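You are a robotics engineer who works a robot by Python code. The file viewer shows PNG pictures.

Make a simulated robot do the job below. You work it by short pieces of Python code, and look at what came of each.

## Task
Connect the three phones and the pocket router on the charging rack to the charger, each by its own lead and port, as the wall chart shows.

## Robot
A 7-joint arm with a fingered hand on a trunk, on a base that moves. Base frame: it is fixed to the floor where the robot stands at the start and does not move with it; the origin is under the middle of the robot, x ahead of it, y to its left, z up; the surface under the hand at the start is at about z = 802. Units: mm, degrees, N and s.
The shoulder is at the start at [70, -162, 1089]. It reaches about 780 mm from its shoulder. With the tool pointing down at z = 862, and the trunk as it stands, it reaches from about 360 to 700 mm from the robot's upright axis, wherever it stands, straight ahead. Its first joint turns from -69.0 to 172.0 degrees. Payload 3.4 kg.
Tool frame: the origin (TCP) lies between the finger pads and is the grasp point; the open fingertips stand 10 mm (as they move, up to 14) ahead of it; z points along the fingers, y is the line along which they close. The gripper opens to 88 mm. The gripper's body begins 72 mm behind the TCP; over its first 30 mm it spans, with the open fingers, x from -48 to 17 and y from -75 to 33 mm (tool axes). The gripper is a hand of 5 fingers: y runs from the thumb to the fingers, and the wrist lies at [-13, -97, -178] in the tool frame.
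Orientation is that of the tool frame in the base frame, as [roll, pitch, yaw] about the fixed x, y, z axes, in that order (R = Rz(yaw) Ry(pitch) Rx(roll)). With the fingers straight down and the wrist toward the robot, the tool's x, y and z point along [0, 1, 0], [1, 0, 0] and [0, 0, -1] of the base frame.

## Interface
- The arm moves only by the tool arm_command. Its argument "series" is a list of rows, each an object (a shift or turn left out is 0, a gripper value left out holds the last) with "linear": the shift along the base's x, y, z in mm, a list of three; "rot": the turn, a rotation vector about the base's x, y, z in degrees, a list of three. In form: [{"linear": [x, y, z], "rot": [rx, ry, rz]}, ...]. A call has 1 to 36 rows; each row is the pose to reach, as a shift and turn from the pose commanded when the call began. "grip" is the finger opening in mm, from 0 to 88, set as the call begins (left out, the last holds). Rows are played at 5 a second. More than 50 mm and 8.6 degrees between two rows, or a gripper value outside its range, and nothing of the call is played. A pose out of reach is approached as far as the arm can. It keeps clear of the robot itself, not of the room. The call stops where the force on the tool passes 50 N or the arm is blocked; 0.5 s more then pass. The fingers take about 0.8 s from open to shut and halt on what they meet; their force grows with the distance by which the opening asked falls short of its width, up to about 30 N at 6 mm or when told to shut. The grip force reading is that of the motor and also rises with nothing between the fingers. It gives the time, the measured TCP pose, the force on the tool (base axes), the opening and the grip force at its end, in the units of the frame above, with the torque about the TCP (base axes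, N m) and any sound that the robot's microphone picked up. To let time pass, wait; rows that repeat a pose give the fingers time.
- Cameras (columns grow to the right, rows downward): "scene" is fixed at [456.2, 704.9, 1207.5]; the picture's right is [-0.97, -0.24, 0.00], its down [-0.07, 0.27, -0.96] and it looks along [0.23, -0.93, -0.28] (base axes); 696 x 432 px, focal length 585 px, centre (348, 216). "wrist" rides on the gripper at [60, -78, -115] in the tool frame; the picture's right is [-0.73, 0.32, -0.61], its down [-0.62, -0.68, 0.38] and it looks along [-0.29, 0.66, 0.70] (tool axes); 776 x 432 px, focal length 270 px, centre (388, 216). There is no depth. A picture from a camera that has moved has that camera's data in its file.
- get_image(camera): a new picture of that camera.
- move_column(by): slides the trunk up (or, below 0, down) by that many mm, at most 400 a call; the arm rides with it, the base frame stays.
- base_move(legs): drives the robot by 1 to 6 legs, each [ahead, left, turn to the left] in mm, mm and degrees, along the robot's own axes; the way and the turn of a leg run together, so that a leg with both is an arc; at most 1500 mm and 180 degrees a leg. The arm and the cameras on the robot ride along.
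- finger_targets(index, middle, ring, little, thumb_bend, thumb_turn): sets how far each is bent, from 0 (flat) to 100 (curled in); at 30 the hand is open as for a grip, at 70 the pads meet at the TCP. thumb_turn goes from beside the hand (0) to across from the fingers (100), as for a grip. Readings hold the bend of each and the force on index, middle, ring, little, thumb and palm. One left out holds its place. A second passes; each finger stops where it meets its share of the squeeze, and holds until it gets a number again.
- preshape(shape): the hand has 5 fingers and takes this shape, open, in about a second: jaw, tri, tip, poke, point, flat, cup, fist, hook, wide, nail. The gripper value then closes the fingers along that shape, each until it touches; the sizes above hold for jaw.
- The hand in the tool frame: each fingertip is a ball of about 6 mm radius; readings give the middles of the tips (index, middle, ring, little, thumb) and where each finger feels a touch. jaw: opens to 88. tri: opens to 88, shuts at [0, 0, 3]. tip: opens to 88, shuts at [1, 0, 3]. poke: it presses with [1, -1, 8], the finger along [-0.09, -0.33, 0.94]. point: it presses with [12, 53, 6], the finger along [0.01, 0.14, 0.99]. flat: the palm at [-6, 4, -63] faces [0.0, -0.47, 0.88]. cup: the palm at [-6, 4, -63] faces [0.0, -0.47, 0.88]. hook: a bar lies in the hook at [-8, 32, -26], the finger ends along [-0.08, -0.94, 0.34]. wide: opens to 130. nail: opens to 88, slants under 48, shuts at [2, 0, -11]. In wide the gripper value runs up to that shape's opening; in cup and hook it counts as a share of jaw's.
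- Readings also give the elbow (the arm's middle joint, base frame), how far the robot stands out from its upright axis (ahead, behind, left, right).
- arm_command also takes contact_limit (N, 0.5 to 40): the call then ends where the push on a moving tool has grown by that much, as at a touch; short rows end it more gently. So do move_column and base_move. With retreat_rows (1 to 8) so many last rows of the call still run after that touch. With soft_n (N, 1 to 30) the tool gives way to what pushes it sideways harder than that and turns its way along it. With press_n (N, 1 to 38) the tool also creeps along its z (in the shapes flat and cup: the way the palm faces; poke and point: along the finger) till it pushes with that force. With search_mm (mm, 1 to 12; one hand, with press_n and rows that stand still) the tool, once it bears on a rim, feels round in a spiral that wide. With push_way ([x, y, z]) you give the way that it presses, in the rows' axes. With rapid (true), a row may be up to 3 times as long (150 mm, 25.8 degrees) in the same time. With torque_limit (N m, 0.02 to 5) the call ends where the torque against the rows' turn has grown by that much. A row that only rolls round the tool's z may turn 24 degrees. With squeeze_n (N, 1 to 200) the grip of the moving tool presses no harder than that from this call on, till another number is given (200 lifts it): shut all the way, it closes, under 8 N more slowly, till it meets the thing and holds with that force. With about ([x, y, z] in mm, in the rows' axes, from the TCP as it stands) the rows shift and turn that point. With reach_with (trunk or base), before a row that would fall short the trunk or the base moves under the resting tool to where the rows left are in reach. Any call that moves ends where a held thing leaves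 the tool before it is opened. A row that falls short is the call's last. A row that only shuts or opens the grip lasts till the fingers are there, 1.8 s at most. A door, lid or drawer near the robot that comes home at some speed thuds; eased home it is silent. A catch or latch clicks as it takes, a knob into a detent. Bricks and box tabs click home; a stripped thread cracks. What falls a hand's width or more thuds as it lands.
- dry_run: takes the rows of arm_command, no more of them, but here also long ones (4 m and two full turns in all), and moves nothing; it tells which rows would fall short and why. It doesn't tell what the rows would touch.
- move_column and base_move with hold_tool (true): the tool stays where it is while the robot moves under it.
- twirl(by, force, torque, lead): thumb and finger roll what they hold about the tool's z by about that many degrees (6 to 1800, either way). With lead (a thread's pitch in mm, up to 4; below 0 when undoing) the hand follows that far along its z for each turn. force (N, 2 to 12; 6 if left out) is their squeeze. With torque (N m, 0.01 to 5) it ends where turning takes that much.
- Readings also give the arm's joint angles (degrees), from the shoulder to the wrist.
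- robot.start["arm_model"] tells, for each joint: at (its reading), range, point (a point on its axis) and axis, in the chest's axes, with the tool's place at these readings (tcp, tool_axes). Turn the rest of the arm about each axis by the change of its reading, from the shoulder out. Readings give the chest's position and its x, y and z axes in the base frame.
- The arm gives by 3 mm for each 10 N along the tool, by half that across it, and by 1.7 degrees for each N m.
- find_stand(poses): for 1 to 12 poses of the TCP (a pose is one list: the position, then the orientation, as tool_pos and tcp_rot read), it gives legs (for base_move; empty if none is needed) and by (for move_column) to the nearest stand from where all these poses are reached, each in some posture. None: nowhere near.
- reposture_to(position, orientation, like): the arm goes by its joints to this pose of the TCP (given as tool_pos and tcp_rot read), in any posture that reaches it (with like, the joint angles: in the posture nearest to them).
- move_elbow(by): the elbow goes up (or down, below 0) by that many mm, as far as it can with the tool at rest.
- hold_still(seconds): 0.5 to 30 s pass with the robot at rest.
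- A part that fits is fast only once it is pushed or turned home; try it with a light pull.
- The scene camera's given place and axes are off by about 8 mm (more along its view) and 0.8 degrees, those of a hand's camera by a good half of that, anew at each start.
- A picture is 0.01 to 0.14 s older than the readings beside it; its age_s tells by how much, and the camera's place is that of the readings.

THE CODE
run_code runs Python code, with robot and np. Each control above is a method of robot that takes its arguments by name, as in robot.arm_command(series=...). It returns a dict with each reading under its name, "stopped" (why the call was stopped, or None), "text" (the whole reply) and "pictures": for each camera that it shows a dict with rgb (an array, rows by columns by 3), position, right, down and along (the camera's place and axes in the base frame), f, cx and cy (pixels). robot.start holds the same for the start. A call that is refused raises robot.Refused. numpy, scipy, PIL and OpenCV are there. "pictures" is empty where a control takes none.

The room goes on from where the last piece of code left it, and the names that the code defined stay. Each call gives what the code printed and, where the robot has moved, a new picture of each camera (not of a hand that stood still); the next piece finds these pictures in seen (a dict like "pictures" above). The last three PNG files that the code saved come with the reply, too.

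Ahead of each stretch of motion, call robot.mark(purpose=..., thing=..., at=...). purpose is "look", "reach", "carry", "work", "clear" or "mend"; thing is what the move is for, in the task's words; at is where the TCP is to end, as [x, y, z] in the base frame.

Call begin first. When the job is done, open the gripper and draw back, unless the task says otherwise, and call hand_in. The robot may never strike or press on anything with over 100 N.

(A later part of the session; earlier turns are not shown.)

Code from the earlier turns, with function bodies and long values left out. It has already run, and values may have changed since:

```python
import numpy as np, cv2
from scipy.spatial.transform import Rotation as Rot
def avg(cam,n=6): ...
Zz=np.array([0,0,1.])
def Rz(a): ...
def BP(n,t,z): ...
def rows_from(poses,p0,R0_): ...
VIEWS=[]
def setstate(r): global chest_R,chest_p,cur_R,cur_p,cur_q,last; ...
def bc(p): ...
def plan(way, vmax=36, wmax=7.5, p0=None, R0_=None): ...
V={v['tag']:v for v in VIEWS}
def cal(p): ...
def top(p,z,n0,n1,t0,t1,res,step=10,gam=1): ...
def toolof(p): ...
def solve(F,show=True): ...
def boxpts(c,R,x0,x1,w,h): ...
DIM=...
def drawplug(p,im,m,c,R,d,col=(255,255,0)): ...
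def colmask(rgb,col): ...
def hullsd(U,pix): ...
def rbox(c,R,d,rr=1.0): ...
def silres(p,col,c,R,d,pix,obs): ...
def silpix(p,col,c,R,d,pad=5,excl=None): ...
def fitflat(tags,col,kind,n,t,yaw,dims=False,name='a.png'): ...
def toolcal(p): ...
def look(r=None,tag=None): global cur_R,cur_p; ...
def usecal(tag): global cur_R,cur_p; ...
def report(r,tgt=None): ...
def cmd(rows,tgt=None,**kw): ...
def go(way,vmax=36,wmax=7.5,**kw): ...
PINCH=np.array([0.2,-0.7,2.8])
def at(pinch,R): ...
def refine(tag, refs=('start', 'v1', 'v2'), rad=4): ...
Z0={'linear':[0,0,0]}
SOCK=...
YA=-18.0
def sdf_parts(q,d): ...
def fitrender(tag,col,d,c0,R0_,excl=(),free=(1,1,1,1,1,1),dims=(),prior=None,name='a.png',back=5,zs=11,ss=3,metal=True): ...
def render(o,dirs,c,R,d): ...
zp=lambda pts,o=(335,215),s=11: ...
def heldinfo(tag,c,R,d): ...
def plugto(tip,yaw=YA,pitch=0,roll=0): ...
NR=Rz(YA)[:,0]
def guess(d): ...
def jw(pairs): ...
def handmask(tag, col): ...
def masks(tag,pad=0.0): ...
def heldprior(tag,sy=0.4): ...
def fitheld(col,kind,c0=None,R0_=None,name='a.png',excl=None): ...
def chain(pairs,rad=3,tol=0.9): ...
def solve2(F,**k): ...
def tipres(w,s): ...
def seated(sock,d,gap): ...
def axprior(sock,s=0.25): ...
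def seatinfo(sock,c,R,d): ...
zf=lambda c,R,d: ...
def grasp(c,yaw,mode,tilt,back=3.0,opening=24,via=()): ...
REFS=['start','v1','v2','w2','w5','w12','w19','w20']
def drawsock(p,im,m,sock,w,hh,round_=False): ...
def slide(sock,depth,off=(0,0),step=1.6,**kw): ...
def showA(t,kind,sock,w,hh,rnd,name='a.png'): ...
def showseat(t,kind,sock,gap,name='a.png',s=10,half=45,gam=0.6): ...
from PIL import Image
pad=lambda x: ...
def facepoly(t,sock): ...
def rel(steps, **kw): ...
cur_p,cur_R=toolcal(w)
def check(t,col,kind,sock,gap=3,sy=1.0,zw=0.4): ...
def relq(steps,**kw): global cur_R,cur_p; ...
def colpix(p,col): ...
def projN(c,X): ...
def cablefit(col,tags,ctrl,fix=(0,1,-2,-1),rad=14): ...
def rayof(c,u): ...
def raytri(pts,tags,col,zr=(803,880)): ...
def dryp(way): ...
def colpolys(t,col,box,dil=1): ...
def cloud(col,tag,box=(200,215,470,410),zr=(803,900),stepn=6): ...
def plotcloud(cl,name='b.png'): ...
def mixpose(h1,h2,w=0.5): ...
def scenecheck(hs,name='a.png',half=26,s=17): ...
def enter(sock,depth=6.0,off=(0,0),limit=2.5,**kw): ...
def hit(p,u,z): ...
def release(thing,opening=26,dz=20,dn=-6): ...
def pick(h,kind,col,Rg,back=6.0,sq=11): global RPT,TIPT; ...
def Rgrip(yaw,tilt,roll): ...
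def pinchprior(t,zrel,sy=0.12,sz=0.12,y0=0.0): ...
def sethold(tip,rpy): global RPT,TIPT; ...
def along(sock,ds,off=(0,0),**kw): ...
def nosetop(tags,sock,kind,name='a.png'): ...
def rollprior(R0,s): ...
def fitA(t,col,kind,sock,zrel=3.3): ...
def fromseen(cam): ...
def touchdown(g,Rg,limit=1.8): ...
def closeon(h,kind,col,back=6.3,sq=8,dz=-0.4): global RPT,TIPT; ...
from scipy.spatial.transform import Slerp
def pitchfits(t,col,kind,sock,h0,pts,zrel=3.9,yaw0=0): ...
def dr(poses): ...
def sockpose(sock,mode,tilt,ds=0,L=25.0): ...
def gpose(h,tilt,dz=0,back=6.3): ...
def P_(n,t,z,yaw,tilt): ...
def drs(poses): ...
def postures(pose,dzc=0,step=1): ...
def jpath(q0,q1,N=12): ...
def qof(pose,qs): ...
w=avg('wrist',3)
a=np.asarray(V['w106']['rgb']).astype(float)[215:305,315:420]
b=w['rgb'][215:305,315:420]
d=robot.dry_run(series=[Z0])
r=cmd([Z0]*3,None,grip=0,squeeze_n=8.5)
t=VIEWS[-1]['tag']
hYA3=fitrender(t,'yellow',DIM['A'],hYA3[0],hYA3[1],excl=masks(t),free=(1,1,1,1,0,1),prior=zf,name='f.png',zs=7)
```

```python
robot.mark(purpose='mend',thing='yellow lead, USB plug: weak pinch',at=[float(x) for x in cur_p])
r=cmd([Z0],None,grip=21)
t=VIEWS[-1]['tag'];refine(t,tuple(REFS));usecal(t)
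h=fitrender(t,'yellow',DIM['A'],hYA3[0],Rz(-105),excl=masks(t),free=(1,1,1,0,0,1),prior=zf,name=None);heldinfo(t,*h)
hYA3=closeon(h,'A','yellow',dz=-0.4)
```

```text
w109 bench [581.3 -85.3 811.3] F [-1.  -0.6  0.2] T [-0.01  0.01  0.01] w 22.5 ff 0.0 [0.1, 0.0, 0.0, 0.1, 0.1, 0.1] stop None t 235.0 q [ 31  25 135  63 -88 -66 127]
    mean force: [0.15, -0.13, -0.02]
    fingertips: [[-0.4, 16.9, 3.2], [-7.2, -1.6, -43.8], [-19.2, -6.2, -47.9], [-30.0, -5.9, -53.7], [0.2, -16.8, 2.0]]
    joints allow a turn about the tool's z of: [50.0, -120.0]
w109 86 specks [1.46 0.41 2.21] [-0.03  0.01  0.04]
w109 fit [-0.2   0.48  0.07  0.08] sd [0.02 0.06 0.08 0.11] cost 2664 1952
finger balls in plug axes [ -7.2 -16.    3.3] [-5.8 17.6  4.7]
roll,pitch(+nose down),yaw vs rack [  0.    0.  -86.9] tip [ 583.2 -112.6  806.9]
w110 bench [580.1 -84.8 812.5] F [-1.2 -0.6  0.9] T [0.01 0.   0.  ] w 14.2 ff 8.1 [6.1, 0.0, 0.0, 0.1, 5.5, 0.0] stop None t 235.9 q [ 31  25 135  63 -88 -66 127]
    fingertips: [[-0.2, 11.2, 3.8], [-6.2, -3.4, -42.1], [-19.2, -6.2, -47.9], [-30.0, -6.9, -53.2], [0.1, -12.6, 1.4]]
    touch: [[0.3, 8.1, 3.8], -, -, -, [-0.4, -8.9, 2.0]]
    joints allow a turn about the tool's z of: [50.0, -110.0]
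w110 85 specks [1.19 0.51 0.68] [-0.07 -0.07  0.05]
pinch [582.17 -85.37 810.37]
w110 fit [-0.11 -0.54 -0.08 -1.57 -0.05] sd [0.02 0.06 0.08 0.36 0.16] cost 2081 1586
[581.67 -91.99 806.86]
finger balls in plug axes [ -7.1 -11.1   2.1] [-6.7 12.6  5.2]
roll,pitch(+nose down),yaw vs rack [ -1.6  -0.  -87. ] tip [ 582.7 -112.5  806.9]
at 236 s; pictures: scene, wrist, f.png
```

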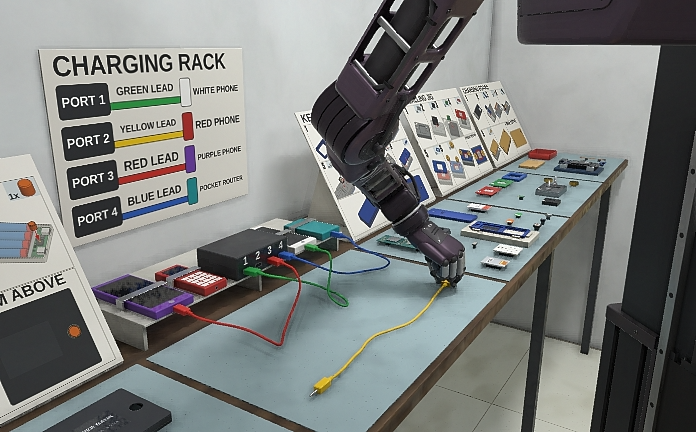

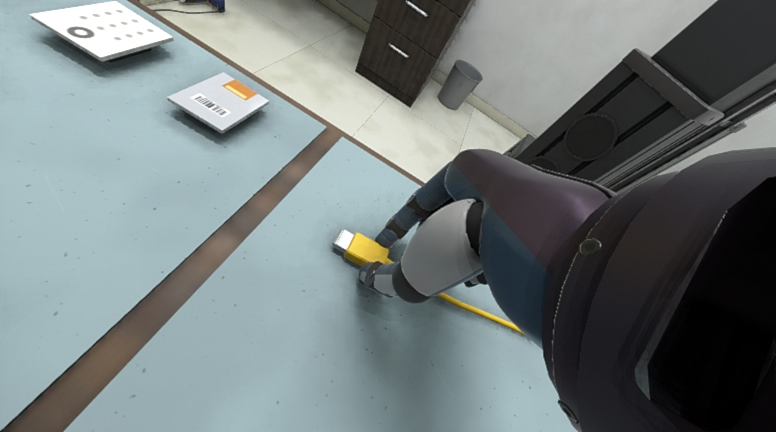

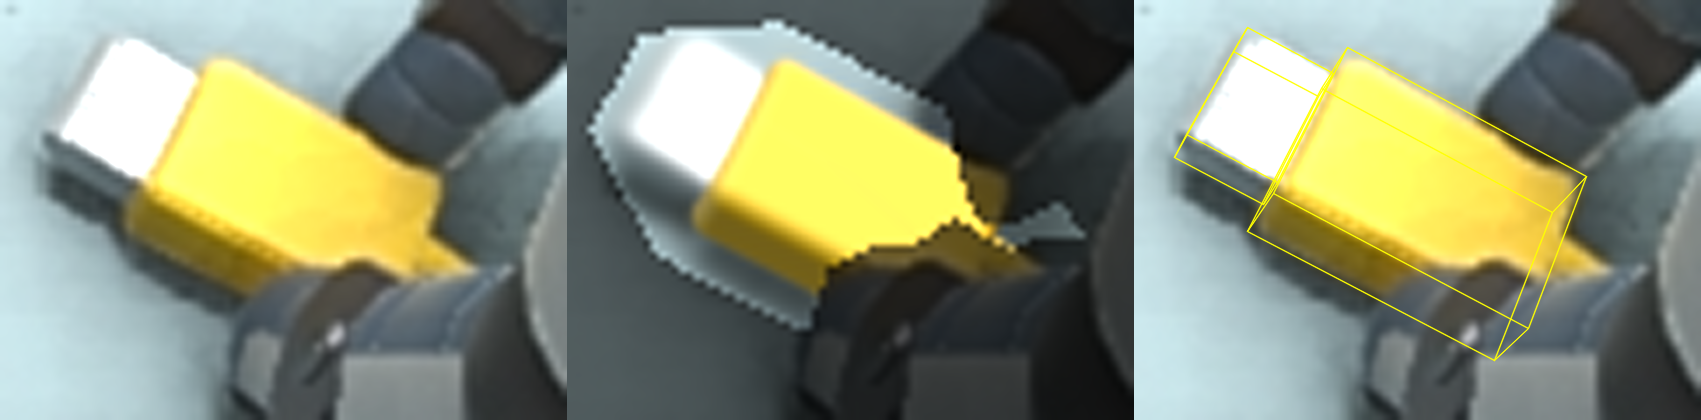

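```python
r=robot.hold_still(seconds=0.5);setstate(r);look(r);report(r)
t=VIEWS[-1]['tag'];refine(t,tuple(REFS));usecal(t)
hYA3=fitrender(t,'yellow',DIM['A'],hYA3[0],hYA3[1],excl=masks(t),free=(1,1,1,1,0,1),prior=zf,name='f.png',zs=7)
print(bc(hYA3[0]));TIPT,RPT=heldinfo(t,*hYA3)
```

```text
w111 bench [580.2 -84.5 812.6] F [-0.8 -0.7  1.3] T [-0.03 -0.01 -0.03] w 12.4 ff 7.8 [7.2, 0.1, 0.0, 0.1, 7.9, 0.0] stop None t 236.4 q [ 31  25 135  63 -88 -66 127]
    mean force: [0.8, -0.46, 1.74]
    fingertips: [[1.1, 11.4, 2.6], [-7.1, -3.2, -45.3], [-21.3, -5.8, -50.4], [-30.0, -6.9, -56.4], [0.4, -11.7, 2.2]]
    touch: [[1.3, 8.2, 2.7], -, -, -, [0.0, -9.0, 3.3]]
w111 87 specks [1.28 0.48 0.68] [-0.06 -0.06  0.06]
w111 fit [ 0.05 -0.32 -0.07  0.19  0.44] sd [0.02 0.07 0.1  0.39 0.16] cost 2039 1572
[581.35 -92.06 806.8 ]
finger balls in plug axes [ -6.5 -10.8   3.8] [-6.4 12.3  4.6]
roll,pitch(+nose down),yaw vs rack [ -1.4   0.  -86.5] tip [ 582.5 -112.6  806.8]
at 236 s; pictures: scene, wrist, f.png
```

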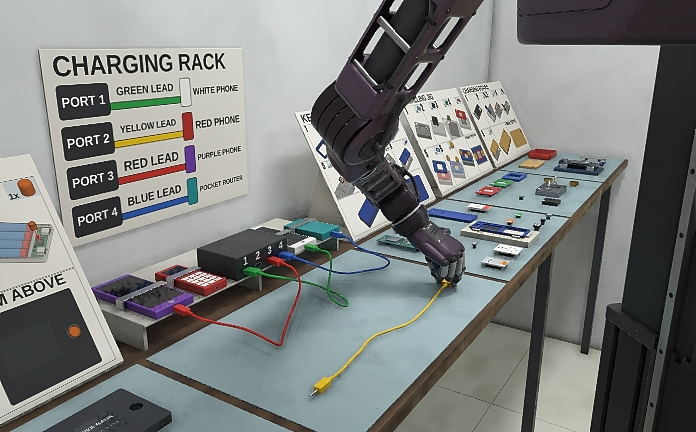

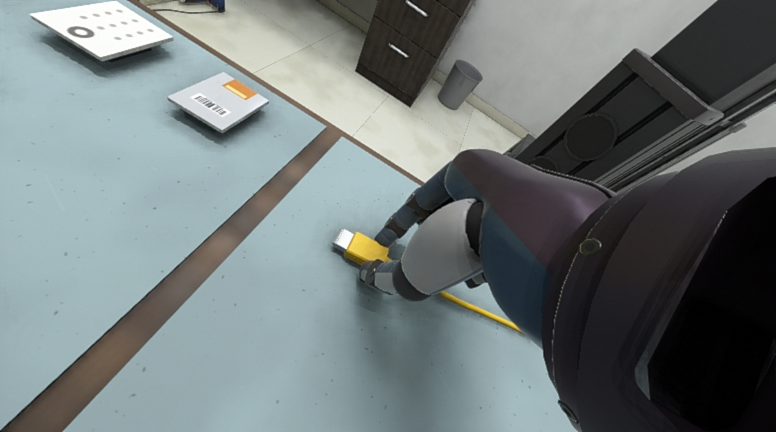

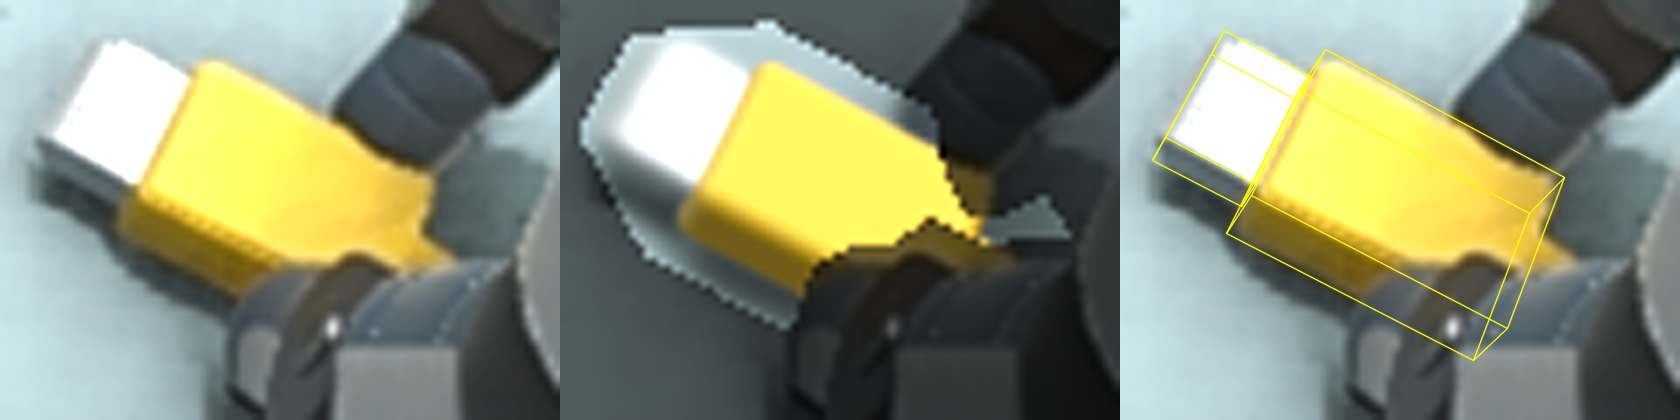

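```python
usecal('w111')
c,Rp,dA=hYA3
e=Rot.from_matrix(Rp).as_euler('xyz',degrees=True)
Rp2=Rot.from_euler('xyz',[e[0]*0.3,0,e[2]],degrees=True).as_matrix()
TIPT,RPT=heldinfo('w111',c,Rp2,dA)
s=BP(*SOCK['p2'])
pe,Re=plugto(s-6*NR)
sl=Slerp([0,1],Rot.from_matrix([cur_R,Re]))
pin=cur_p+cur_R@PINCH
way=[at(pin+22*Zz,cur_R),at(BP(603,-55,872),sl(0.2).as_matrix()),at(BP(685,45,902),sl(0.68).as_matrix()),at(BP(760,112,892),sl(0.98).as_matrix()),plugto(s-16*NR+8*Zz),plugto(s-6*NR)]
rows=plan(way,vmax=24,wmax=6)
print(len(rows))
r=robot.dry_run(series=rows+rows_from([plugto(s+22*NR)],cur_p,cur_R));print(r['text'][:300])
for rw in rows:
    R=Rot.from_rotvec(np.radians(rw['rot'])).as_matrix()@cur_R;p=cur_p+rw['linear'];print(bc(p+R@PINCH).round(),bc(p+R@TIPT).round())
if r['text'].startswith('every row'):
    robot.mark(purpose='carry',thing='yellow lead, USB plug to port 2',at=[float(x) for x in pe])
    r=cmd(rows,way[-1])
    t=VIEWS[-1]['tag'];refine(t,tuple(REFS));usecal(t)
    print('tip',bc(cur_p+cur_R@TIPT))
    alts=pitchfits(t,'yellow','A','p2',(*guess(DIM['A']),DIM['A']),(4,0,-4),zrel=4.0)
    V['sc']=avg('scene',10);V['sc']['tag']='sc'
    scenecheck(alts)
    im=top(V[t],859.6,775,845,70,170,1/14,5,0.7).astype(np.uint8).copy();Image.fromarray(im).save('b.png')
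```

```text
finger balls in plug axes [ -6.5 -10.7   4. ] [-6.4 12.4  4.4]
roll,pitch(+nose down),yaw vs rack [ -0.4   0.  -86.5] tip [ 582.5 -112.6  806.8]
20
every row is in reach
fingertips at the last pose, as now bent (base frame): [[819.0, -150.0, 858.0], [805.0, -131.0, 903.0], [792.0, -123.0, 904.0], [783.0, -119.0, 907.0], [826.0, -128.0, 859.0]]
[582. -85. 820.] [ 583. -113.  816.]
[583. -84. 840.] [ 584. -111.  837.]
[590. -74. 856.] [ 593. -102.  852.]
[596. -64. 866.] [602. -91. 862.]
[604. -54. 873.] [613. -80. 869.]
[613. -41. 879.] [624. -66. 876.]
[623. -28. 886.] [637. -52. 882.]
[634. -14. 891.] [650. -36. 887.]
[646.   0. 896.] [664. -20. 892.]
[658.  15. 899.] [678.  -3. 895.]
[671.  30. 901.] [693.  14. 897.]
[685.  45. 902.] [708.  30. 898.]
[698.  59. 902.] [723.  47. 898.]
[711.  74. 901.] [737.  64. 897.]
[725.  88. 899.] [752.  82. 895.]
[743. 103. 896.] [770.  99. 892.]
[763. 113. 891.] [790. 111. 887.]
[780. 118. 876.] [807. 116. 873.]
[793. 121. 864.] [820. 119. 860.]
[798. 120. 859.] [826. 119. 856.]
w112 err [-0.6 -0.7  0.7] [ 0.3  0.  -0.1] bench [796.9 119.  862.7] F [-0.5  0.8 -0.3] T [ 0.01  0.01 -0.03] w 11.6 ff 4.0 [2.8, 0.1, 0.0, 0.0, 2.9, 0.0] stop None t 241.2 q [ 63   2 130  83 -92 -16  64]
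    fingertips: [[1.0, 12.1, 3.6], [-7.1, -3.2, -45.3], [-21.6, -4.6, -53.6], [-31.0, -4.2, -57.1], [-0.9, -14.4, 2.4]]
    touch: [[0.3, 7.9, 4.8], -, -, -, [-0.2, -7.3, 2.5]]
    joints allow a turn about the tool's z of: [150.0, 0.0]
w112 114 specks [ 0.41  0.64 -0.76] [-0.02 -0.02  0.08]
tip [825.84 118.76 855.54]
w112 fit [-0.34  0.4  -0.54 -0.41  0.02 -4.22] sd [0.05 0.04 0.07 0.26 0.05 0.17] cost 1708 1794
finger balls in plug axes [ -5.3 -12.3   2.9] [-8.5 14.1  4.1]
roll,pitch(+nose down),yaw vs rack [-0.7  4.  -4.2] tip [825.4 117.6 853.6]
p2 gap 14.99 front [816.9 118.3 854.2] roll,pitch,yaw [-0.7  4.  -4.2]
w112 fit [-0.3   0.67 -0.12 -0.47  0.01 -2.19] sd [0.05 0.04 0.07 0.26 0.05 0.18] cost 1685 1784
finger balls in plug axes [ -5.6 -12.3   2.9] [-7.7 14.1  4.2]
roll,pitch(+nose down),yaw vs rack [-0.5  0.  -2.2] tip [825.5 118.6 855.5]
p2 gap 14.86 front [817.  119.  855.5] roll,pitch,yaw [-0.5  0.  -2.2]
w112 fit [-0.13  0.95  0.3  -0.36  0.01 -0.62] sd [0.04 0.04 0.07 0.26 0.05 0.19] cost 1702 1771
finger balls in plug axes [ -5.9 -12.5   3. ] [-7.2 14.1  4.3]
roll,pitch(+nose down),yaw vs rack [-0.3 -4.  -0.6] tip [825.6 119.5 857.3]
p2 gap 14.74 front [817.2 119.6 856.7] roll,pitch,yaw [-0.3 -4.  -0.6]
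at 241 s; pictures: scene, wrist, a.png, b.png
```

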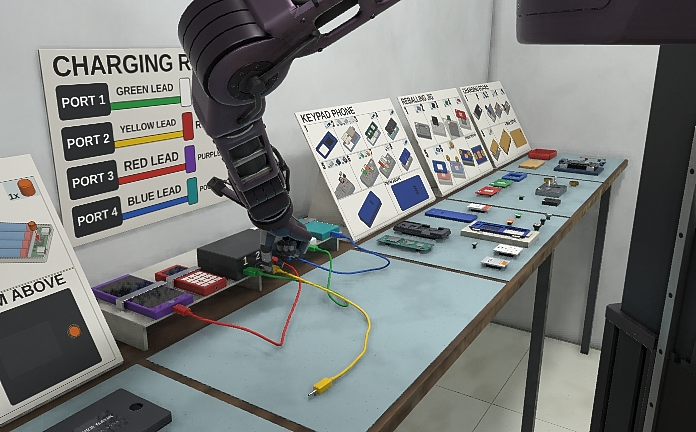

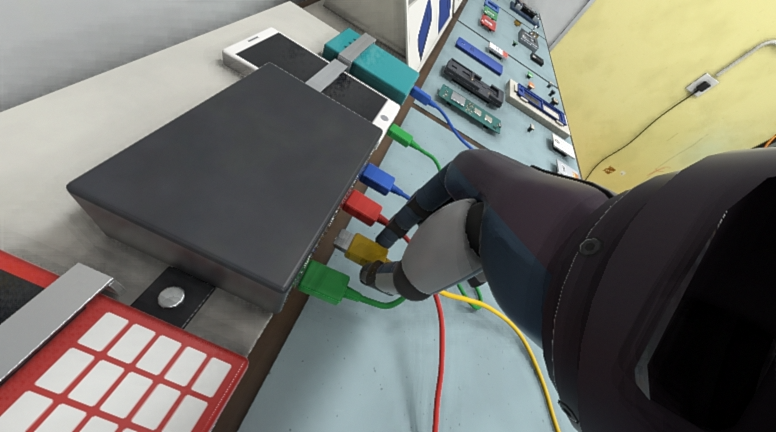

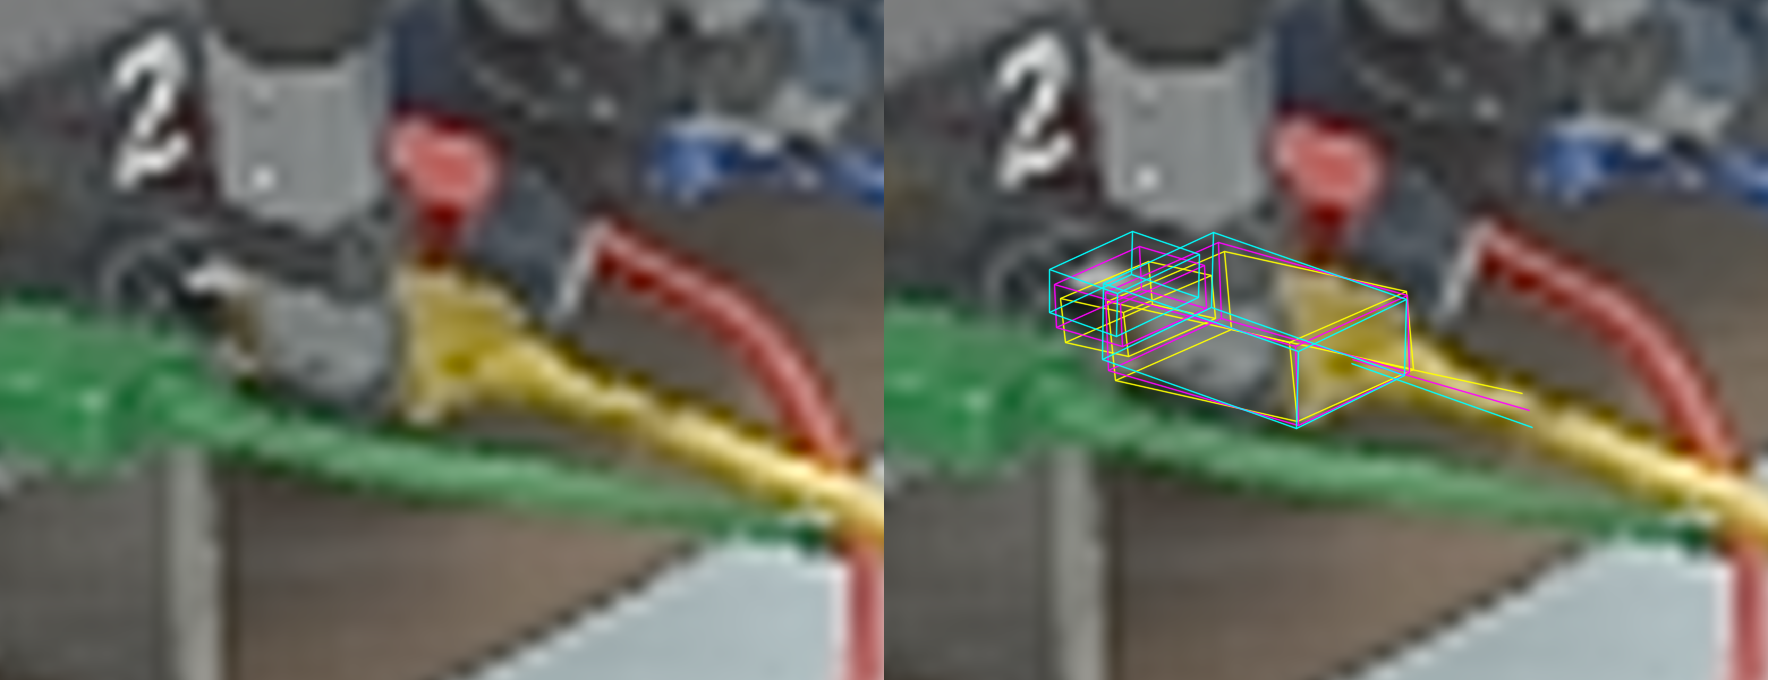

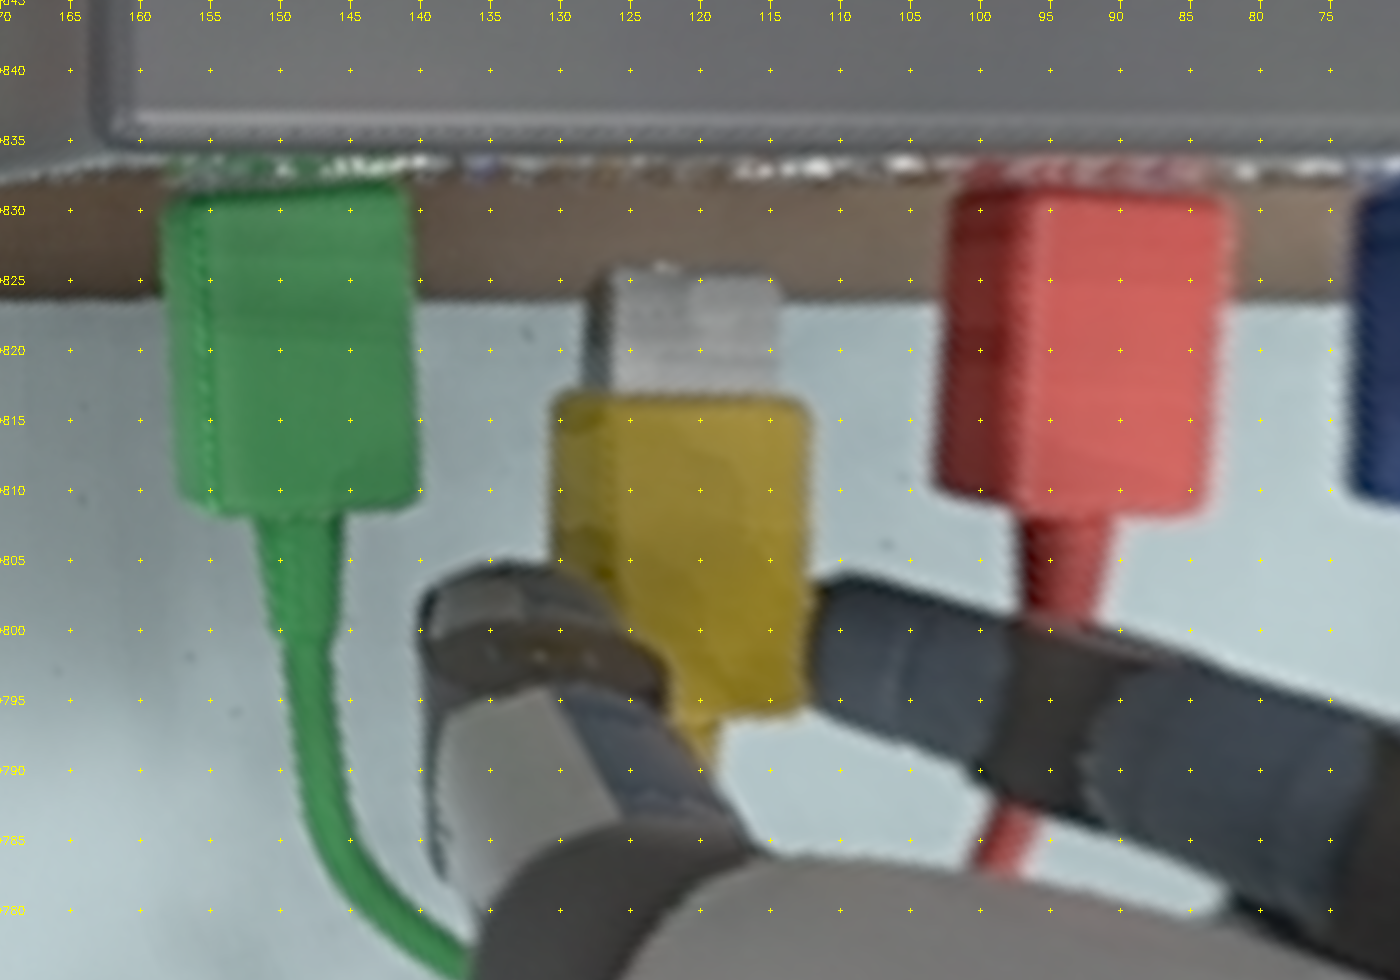

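```python
TIPT,RPT=heldinfo('w112',*mixpose(alts[1],alts[2],0.35))
robot.mark(purpose='work',thing='yellow lead, USB plug into port 2',at=[float(x) for x in plugto(s+8.5*NR)[0]])
ds=[-4.5,-2.8,-1.4,-0.2,1.0,2.2,3.4,4.6,5.8]
rows=rows_from([plugto(s+d*NR+0.2*Zz,yaw=YA+0.8) for d in ds],cur_p,cur_R)
r=cmd(rows,plugto(s+ds[-1]*NR),contact_limit=3.2);t=VIEWS[-1]['tag'];refine(t,tuple(REFS));usecal(t);print('tip (if held as before)',bc(cur_p+cur_R@TIPT))
alts=pitchfits(t,'yellow','A','p2',(*guess(DIM['A']),DIM['A']),(4,0,-4),zrel=3.7)
V['sc']=avg('scene',10);V['sc']['tag']='sc'
scenecheck(alts)
im=top(V[t],859.6,775,845,70,170,1/14,5,0.7).astype(np.uint8).copy();Image.fromarray(im).save('b.png')
```

```text
finger balls in plug axes [ -5.7 -12.4   2.9] [-7.5 14.1  4.3]
roll,pitch(+nose down),yaw vs rack [-0.4 -1.4 -1.6] tip [825.6 118.9 856.1]
w113 err [-4.7 -1.1 -1.1] [0.  0.1 1. ] bench [805.  117.5 861. ] F [-2.  -0.4 -0.1] T [-0.02  0.02  0.01] w 12.3 ff 7.1 [6.3, 0.0, 0.0, 0.0, 5.4, 0.0] stop stopped in row 9: the force on the tool changed by as much as was asked; the commanded pose now lies on the row's line, as far along as the tool got t 243.8 q [ 64   4 131  81 -92 -16  60]
    fingertips: [[0.8, 12.2, 4.6], [-7.5, -1.5, -48.5], [-20.8, -4.2, -53.8], [-31.0, -5.2, -59.4], [-1.7, -12.4, 2.4]]
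    touch: [[1.1, 9.2, 3.2], -, -, -, [-0.4, -7.5, 2.6]]
    joints allow a turn about the tool's z of: [140.0, 0.0]
    stopped in row 9: the force on the tool changed by as much as was asked; the commanded pose now lies on the row's line, as far along as the tool got
w113 92 specks [0.84 0.67 0.22] [-0.02 -0.07  0.02]
tip (if held as before) [834.02 118.82 854.73]
w113 fit [-1.14 -1.14 -0.77 -0.75 -0.01  0.39] sd [0.05 0.04 0.07 0.28 0.05 0.17] cost 1045 1500
finger balls in plug axes [ -4.5 -11.4   2.2] [-7.6 13.1  4.4]
roll,pitch(+nose down),yaw vs rack [-0.7  4.   0.4] tip [832.8 117.5 852.6]
p2 gap 7.6 front [824.3 117.5 853.2] roll,pitch,yaw [-0.7  4.   0.4]
w113 fit [-1.   -0.91 -0.3  -0.47 -0.01  2.6 ] sd [0.05 0.04 0.07 0.27 0.05 0.18] cost 1030 1489
finger balls in plug axes [ -5.  -11.5   2.1] [-6.9 13.2  4.4]
roll,pitch(+nose down),yaw vs rack [-0.5 -0.   2.6] tip [833.  118.5 854.4]
p2 gap 7.39 front [824.5 118.2 854.4] roll,pitch,yaw [-0.5 -0.   2.6]
w113 fit [-0.9  -0.61  0.1  -0.06 -0.01  3.99] sd [0.05 0.05 0.07 0.27 0.05 0.21] cost 1041 1485
finger balls in plug axes [ -5.2 -11.6   2.2] [-6.4 13.1  4.5]
roll,pitch(+nose down),yaw vs rack [-0.3 -4.   4. ] tip [833.  119.3 856.2]
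p2 gap 7.34 front [824.6 118.7 855.6] roll,pitch,yaw [-0.3 -4.   4. ]
at 244 s; pictures: scene, wrist, a.png, b.png
```

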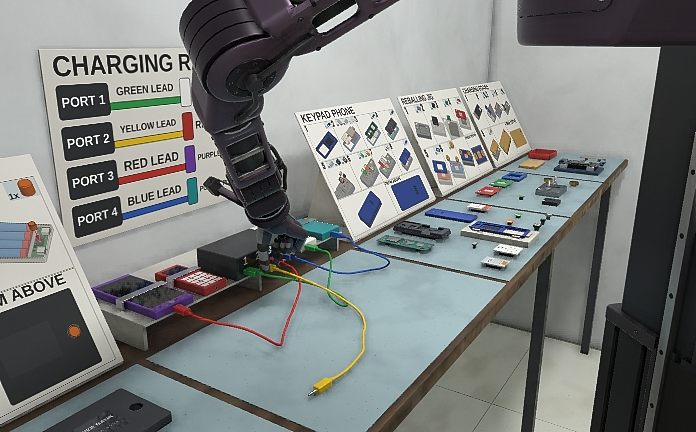

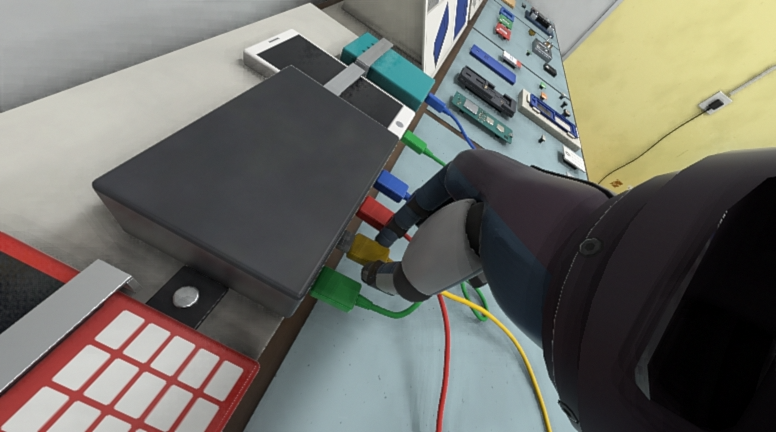

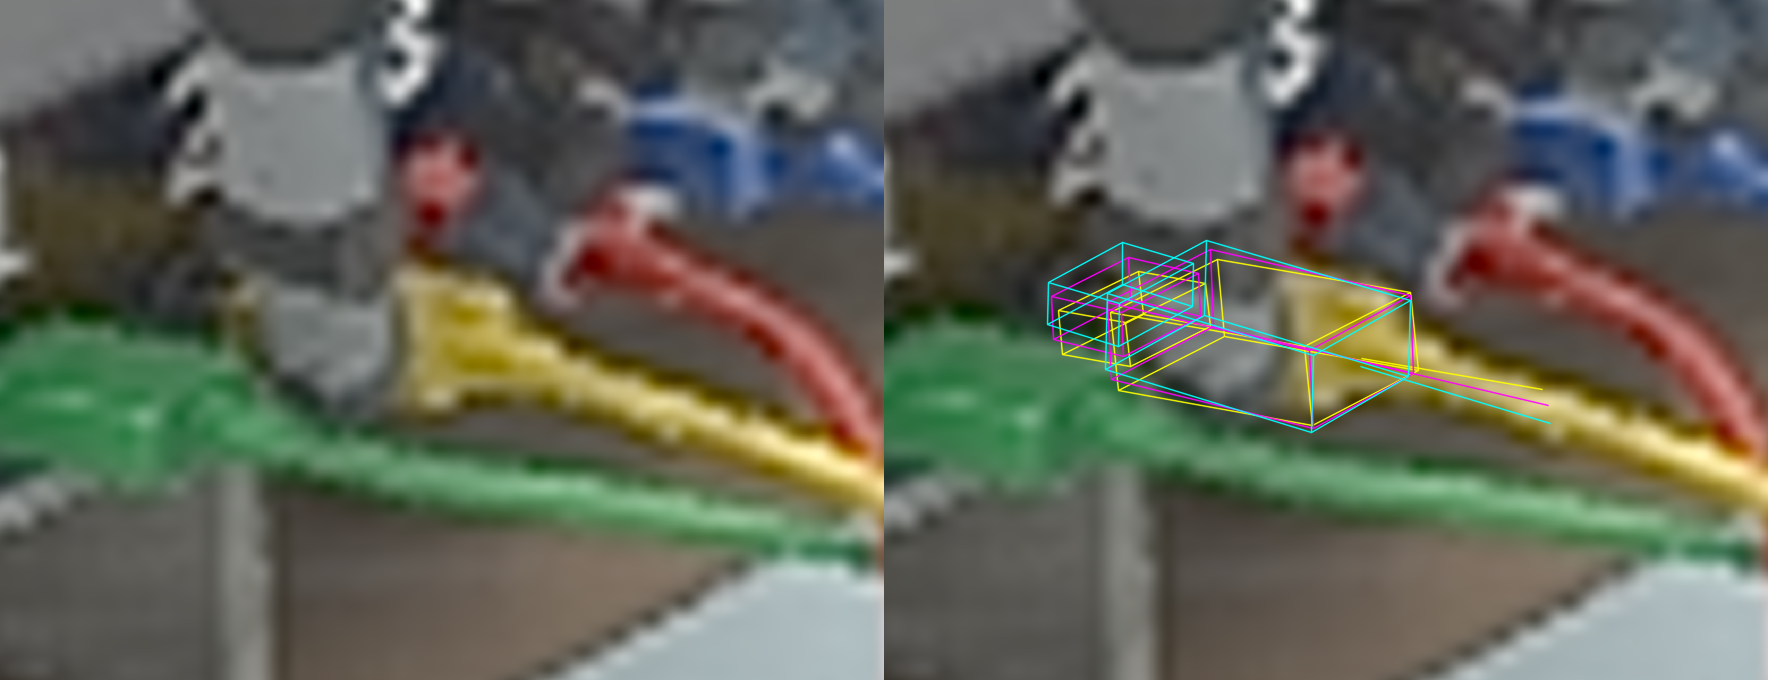

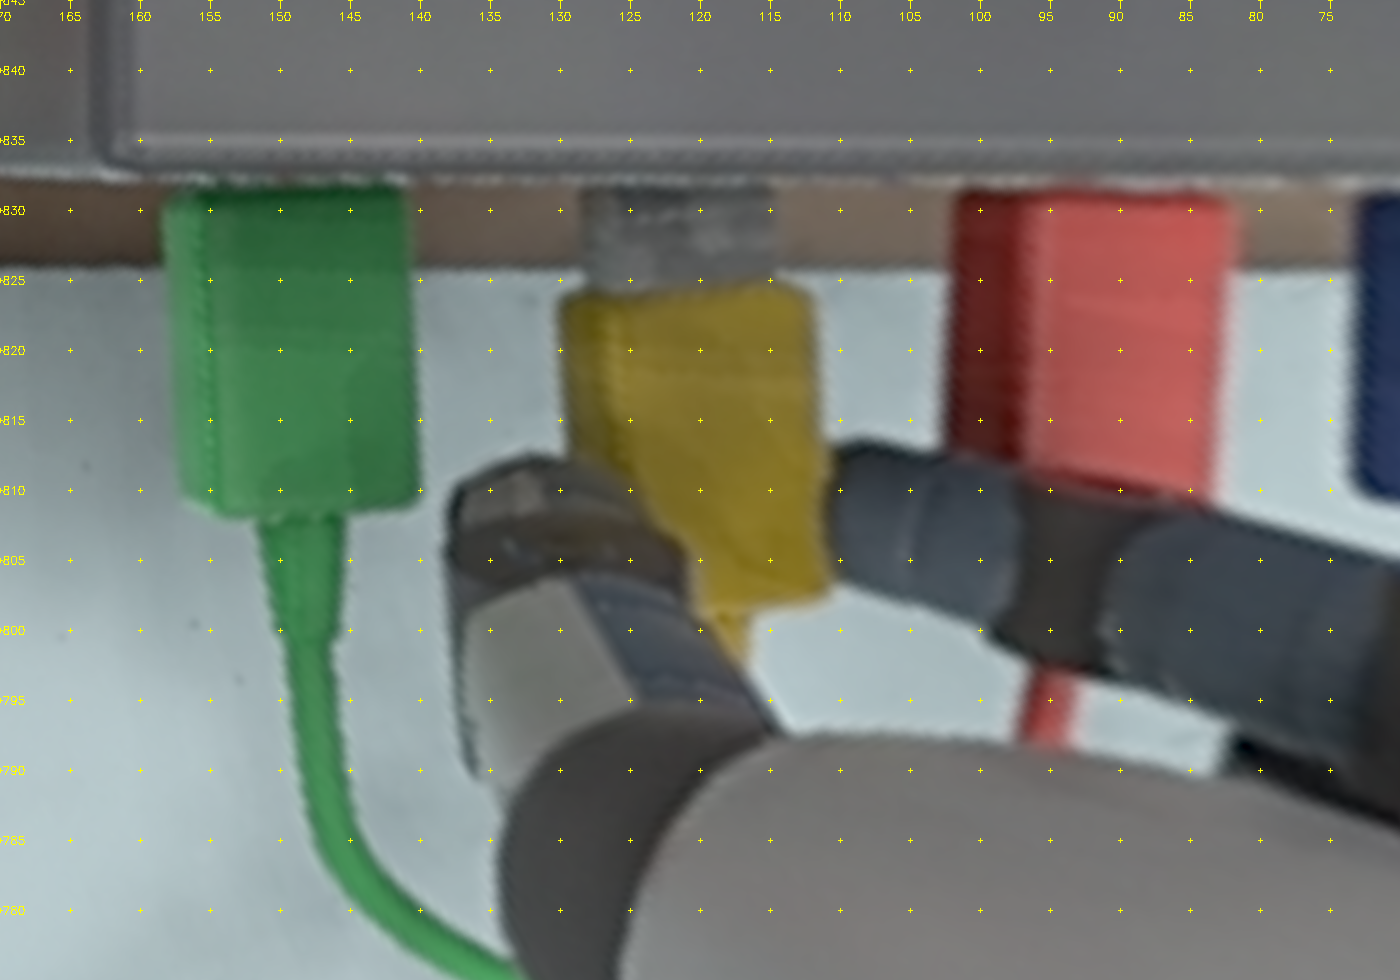

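```python
t=rel([(0.3,0.9,0.5),(1.3,1.4,0.7),(2.5,1.6,0.7),(3.7,1.7,0.7)],contact_limit=3.5)
alts=pitchfits(t,'yellow','A','p2',(*guess(DIM['A']),DIM['A']),(4,0,-4),zrel=3.5)
V['sc']=avg('scene',10);V['sc']['tag']='sc'
scenecheck(alts)
im=top(V[t],859.6,775,845,70,170,1/14,5,0.7).astype(np.uint8).copy();Image.fromarray(im).save('b.png')
```

```text
w114 bench [807.9 118.3 861.4] F [-5.9 -0.4  0.6] T [-0.03  0.01  0.  ] w 13.3 ff 8.2 [7.0, 0.1, 0.0, 0.0, 6.3, 0.1] stop None t 244.9 q [ 64   4 130  81 -94 -17  62]
    fingertips: [[-0.5, 11.8, 3.0], [-7.5, -1.5, -48.5], [-20.9, -3.8, -55.7], [-31.0, -5.2, -59.4], [-1.7, -12.4, 2.4]]
    touch: [[-0.3, 8.0, 2.7], -, -, -, [-1.7, -8.4, 1.0]]
    joints allow a turn about the tool's z of: [140.0, 0.0]
w114 83 specks [0.13 0.25 0.8 ] [0.   0.02 0.07]
tip (if held as before) [836.  119.1 855.7]
w114 fit [-2.05 -0.76 -0.14 -0.26  0.    0.23] sd [0.06 0.04 0.07 0.27 0.05 0.21] cost 855 1419
finger balls in plug axes [ -5.3 -11.4   2.8] [-6.7 12.8  3.6]
roll,pitch(+nose down),yaw vs rack [-0.2  4.   0.2] tip [833.9 118.2 854.3]
p2 gap 6.5 front [825.4 118.2 854.9] roll,pitch,yaw [-0.2  4.   0.2]
w114 fit [-1.87 -0.48  0.37  0.02  0.    2.06] sd [0.06 0.05 0.07 0.27 0.05 0.24] cost 874 1410
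finger balls in plug axes [ -5.6 -11.5   2.8] [-6.2 12.7  3.7]
roll,pitch(+nose down),yaw vs rack [0.  0.  2.1] tip [834.1 119.1 856.1]
p2 gap 6.29 front [825.6 118.8 856.1] roll,pitch,yaw [0.  0.  2.1]
w114 fit [-1.67 -0.22  0.82  0.25  0.01  3.52] sd [0.06 0.05 0.07 0.27 0.05 0.26] cost 901 1407
finger balls in plug axes [ -5.9 -11.6   2.9] [-5.8 12.6  3.7]
roll,pitch(+nose down),yaw vs rack [ 0.  -4.   3.5] tip [834.2 119.9 857.9]
p2 gap 6.19 front [825.7 119.4 857.3] roll,pitch,yaw [ 0.  -4.   3.5]
at 245 s; pictures: scene, wrist, a.png, b.png
```

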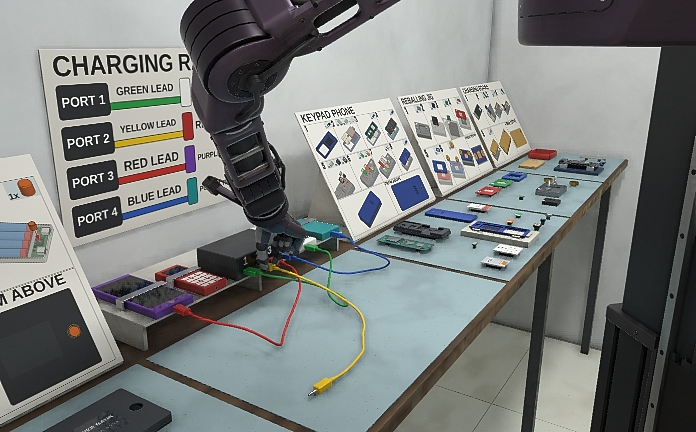

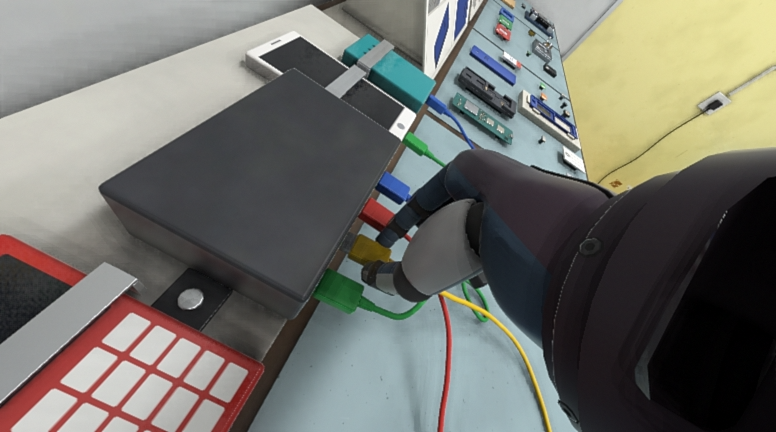

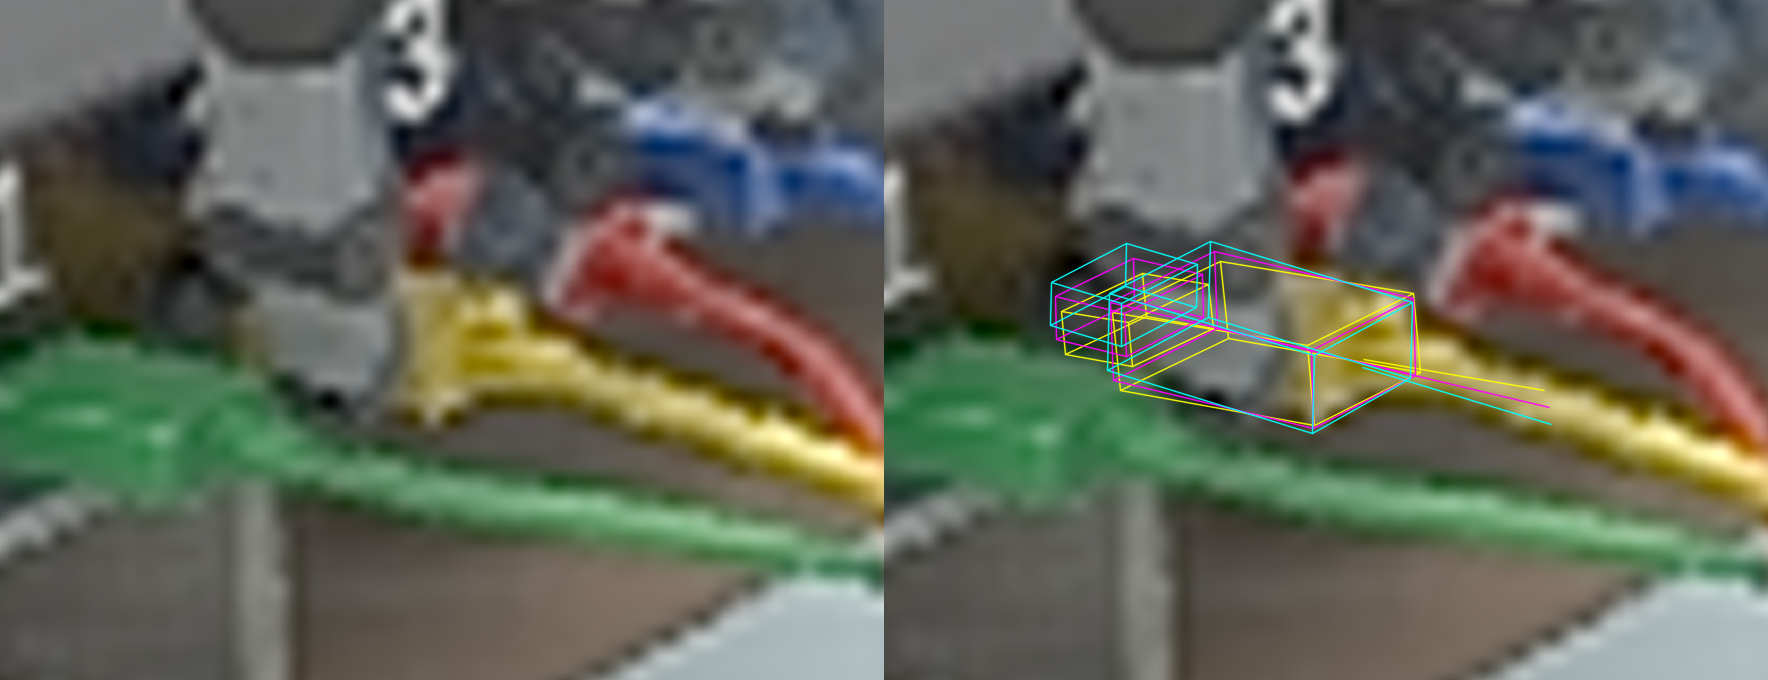

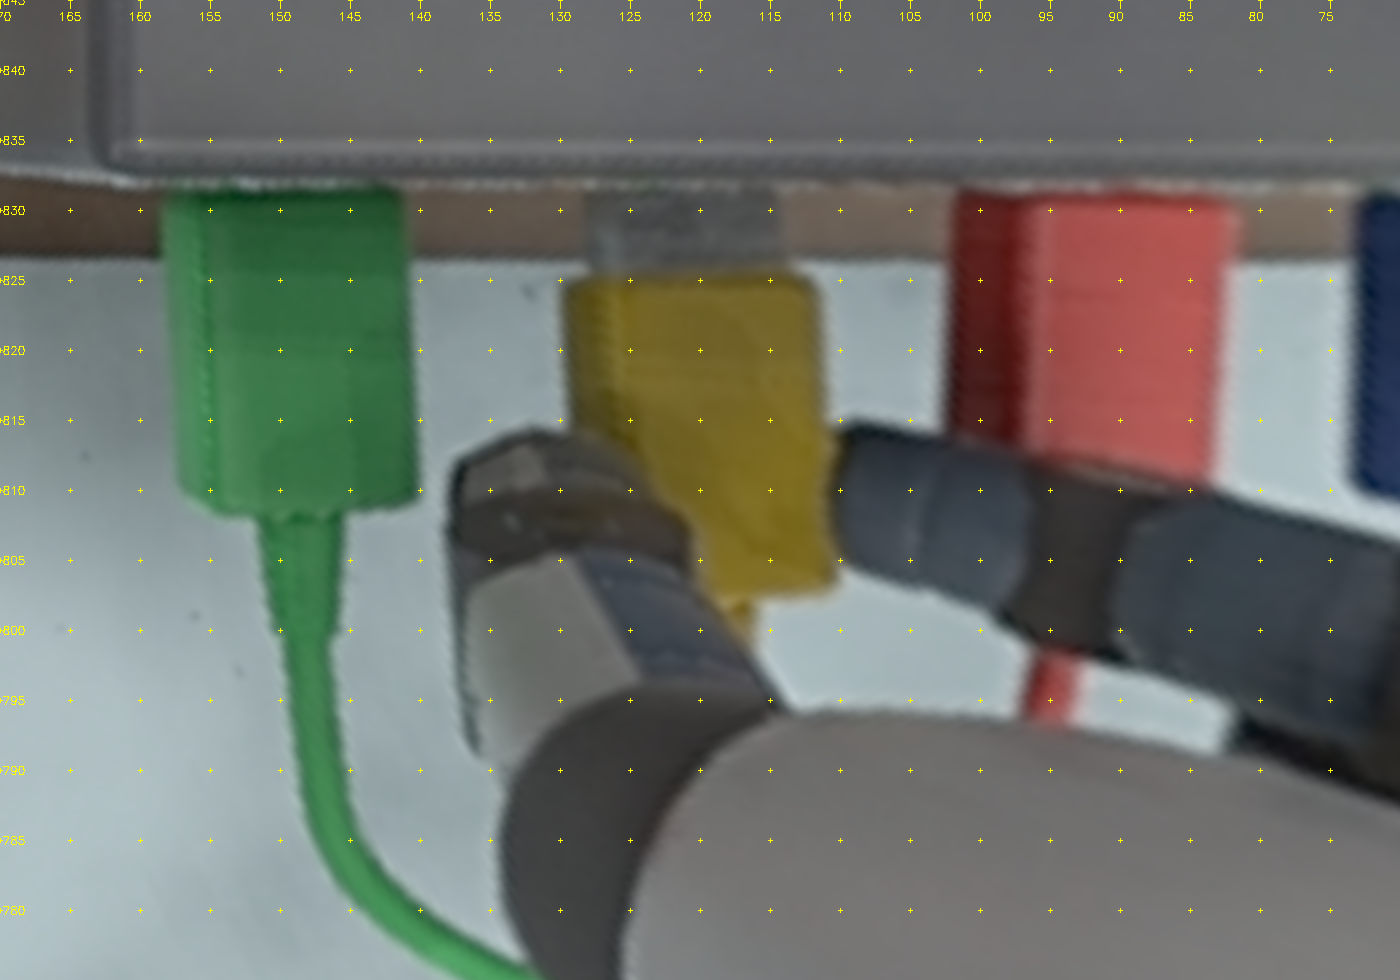

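```python
t,r=relq([(0,0.4,0),(0.3,0.8,-0.1),(0.6,0.9,-0.2)],grip=0,squeeze_n=28)
ff=r['finger forces']
if min(ff[0],ff[4])>14:
    st=[(x,2.6*x/15,-2.2*x/15) for x in (2.2,4.5,7,9.5,12,13.8,15)]
    t,r=relq(st,contact_limit=15)
refine(t,tuple(REFS));usecal(t)
im=top(V[t],859.6,775,845,70,170,1/14,5,0.7).astype(np.uint8).copy();Image.fromarray(im).save('b.png')
```

```text
w115 bench [807.3 118.4 863.3] F [-4.  -1.3  1.2] T [ 0.    0.06 -0.06] w 11.0 ff 28.3 [25.5, 0.2, 0.1, 0.0, 24.5, 0.0] stop None t 245.8 q [ 64   4 130  81 -94 -17  62]
    fingertips: [[-0.5, 11.8, 3.0], [-7.5, -1.5, -48.5], [-20.9, -3.8, -55.7], [-31.0, -5.2, -59.4], [-1.3, -10.2, 0.6]]
    touch: [[0.1, 9.5, 3.0], -, -, -, [-0.9, -6.7, 1.1]]
    joints allow a turn about the tool's z of: [140.0, 0.0]
w116 bench [820.6 120.2 860.6] F [-10.3  -3.1   1.8] T [-0.06 -0.04 -0.03] w 11.6 ff 27.9 [24.3, 0.0, 0.0, 0.0, 22.4, 0.0] stop None t 247.8 q [ 61   3 126  76 -99 -22  71]
    fingertips: [[-0.4, 13.4, 3.3], [-7.5, -1.5, -48.5], [-20.9, -3.8, -55.7], [-30.6, -3.9, -59.3], [-1.1, -7.0, -0.3]]
    touch: [[0.2, 11.5, 3.2], -, -, -, [-1.1, -4.0, -0.8]]
    joints allow a turn about the tool's z of: [120.0, 0.0]
    heard: snap
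w116 80 specks [1.29 0.78 0.06] [-0.03 -0.05 -0.01]
at 248 s; pictures: scene, wrist, b.png
```

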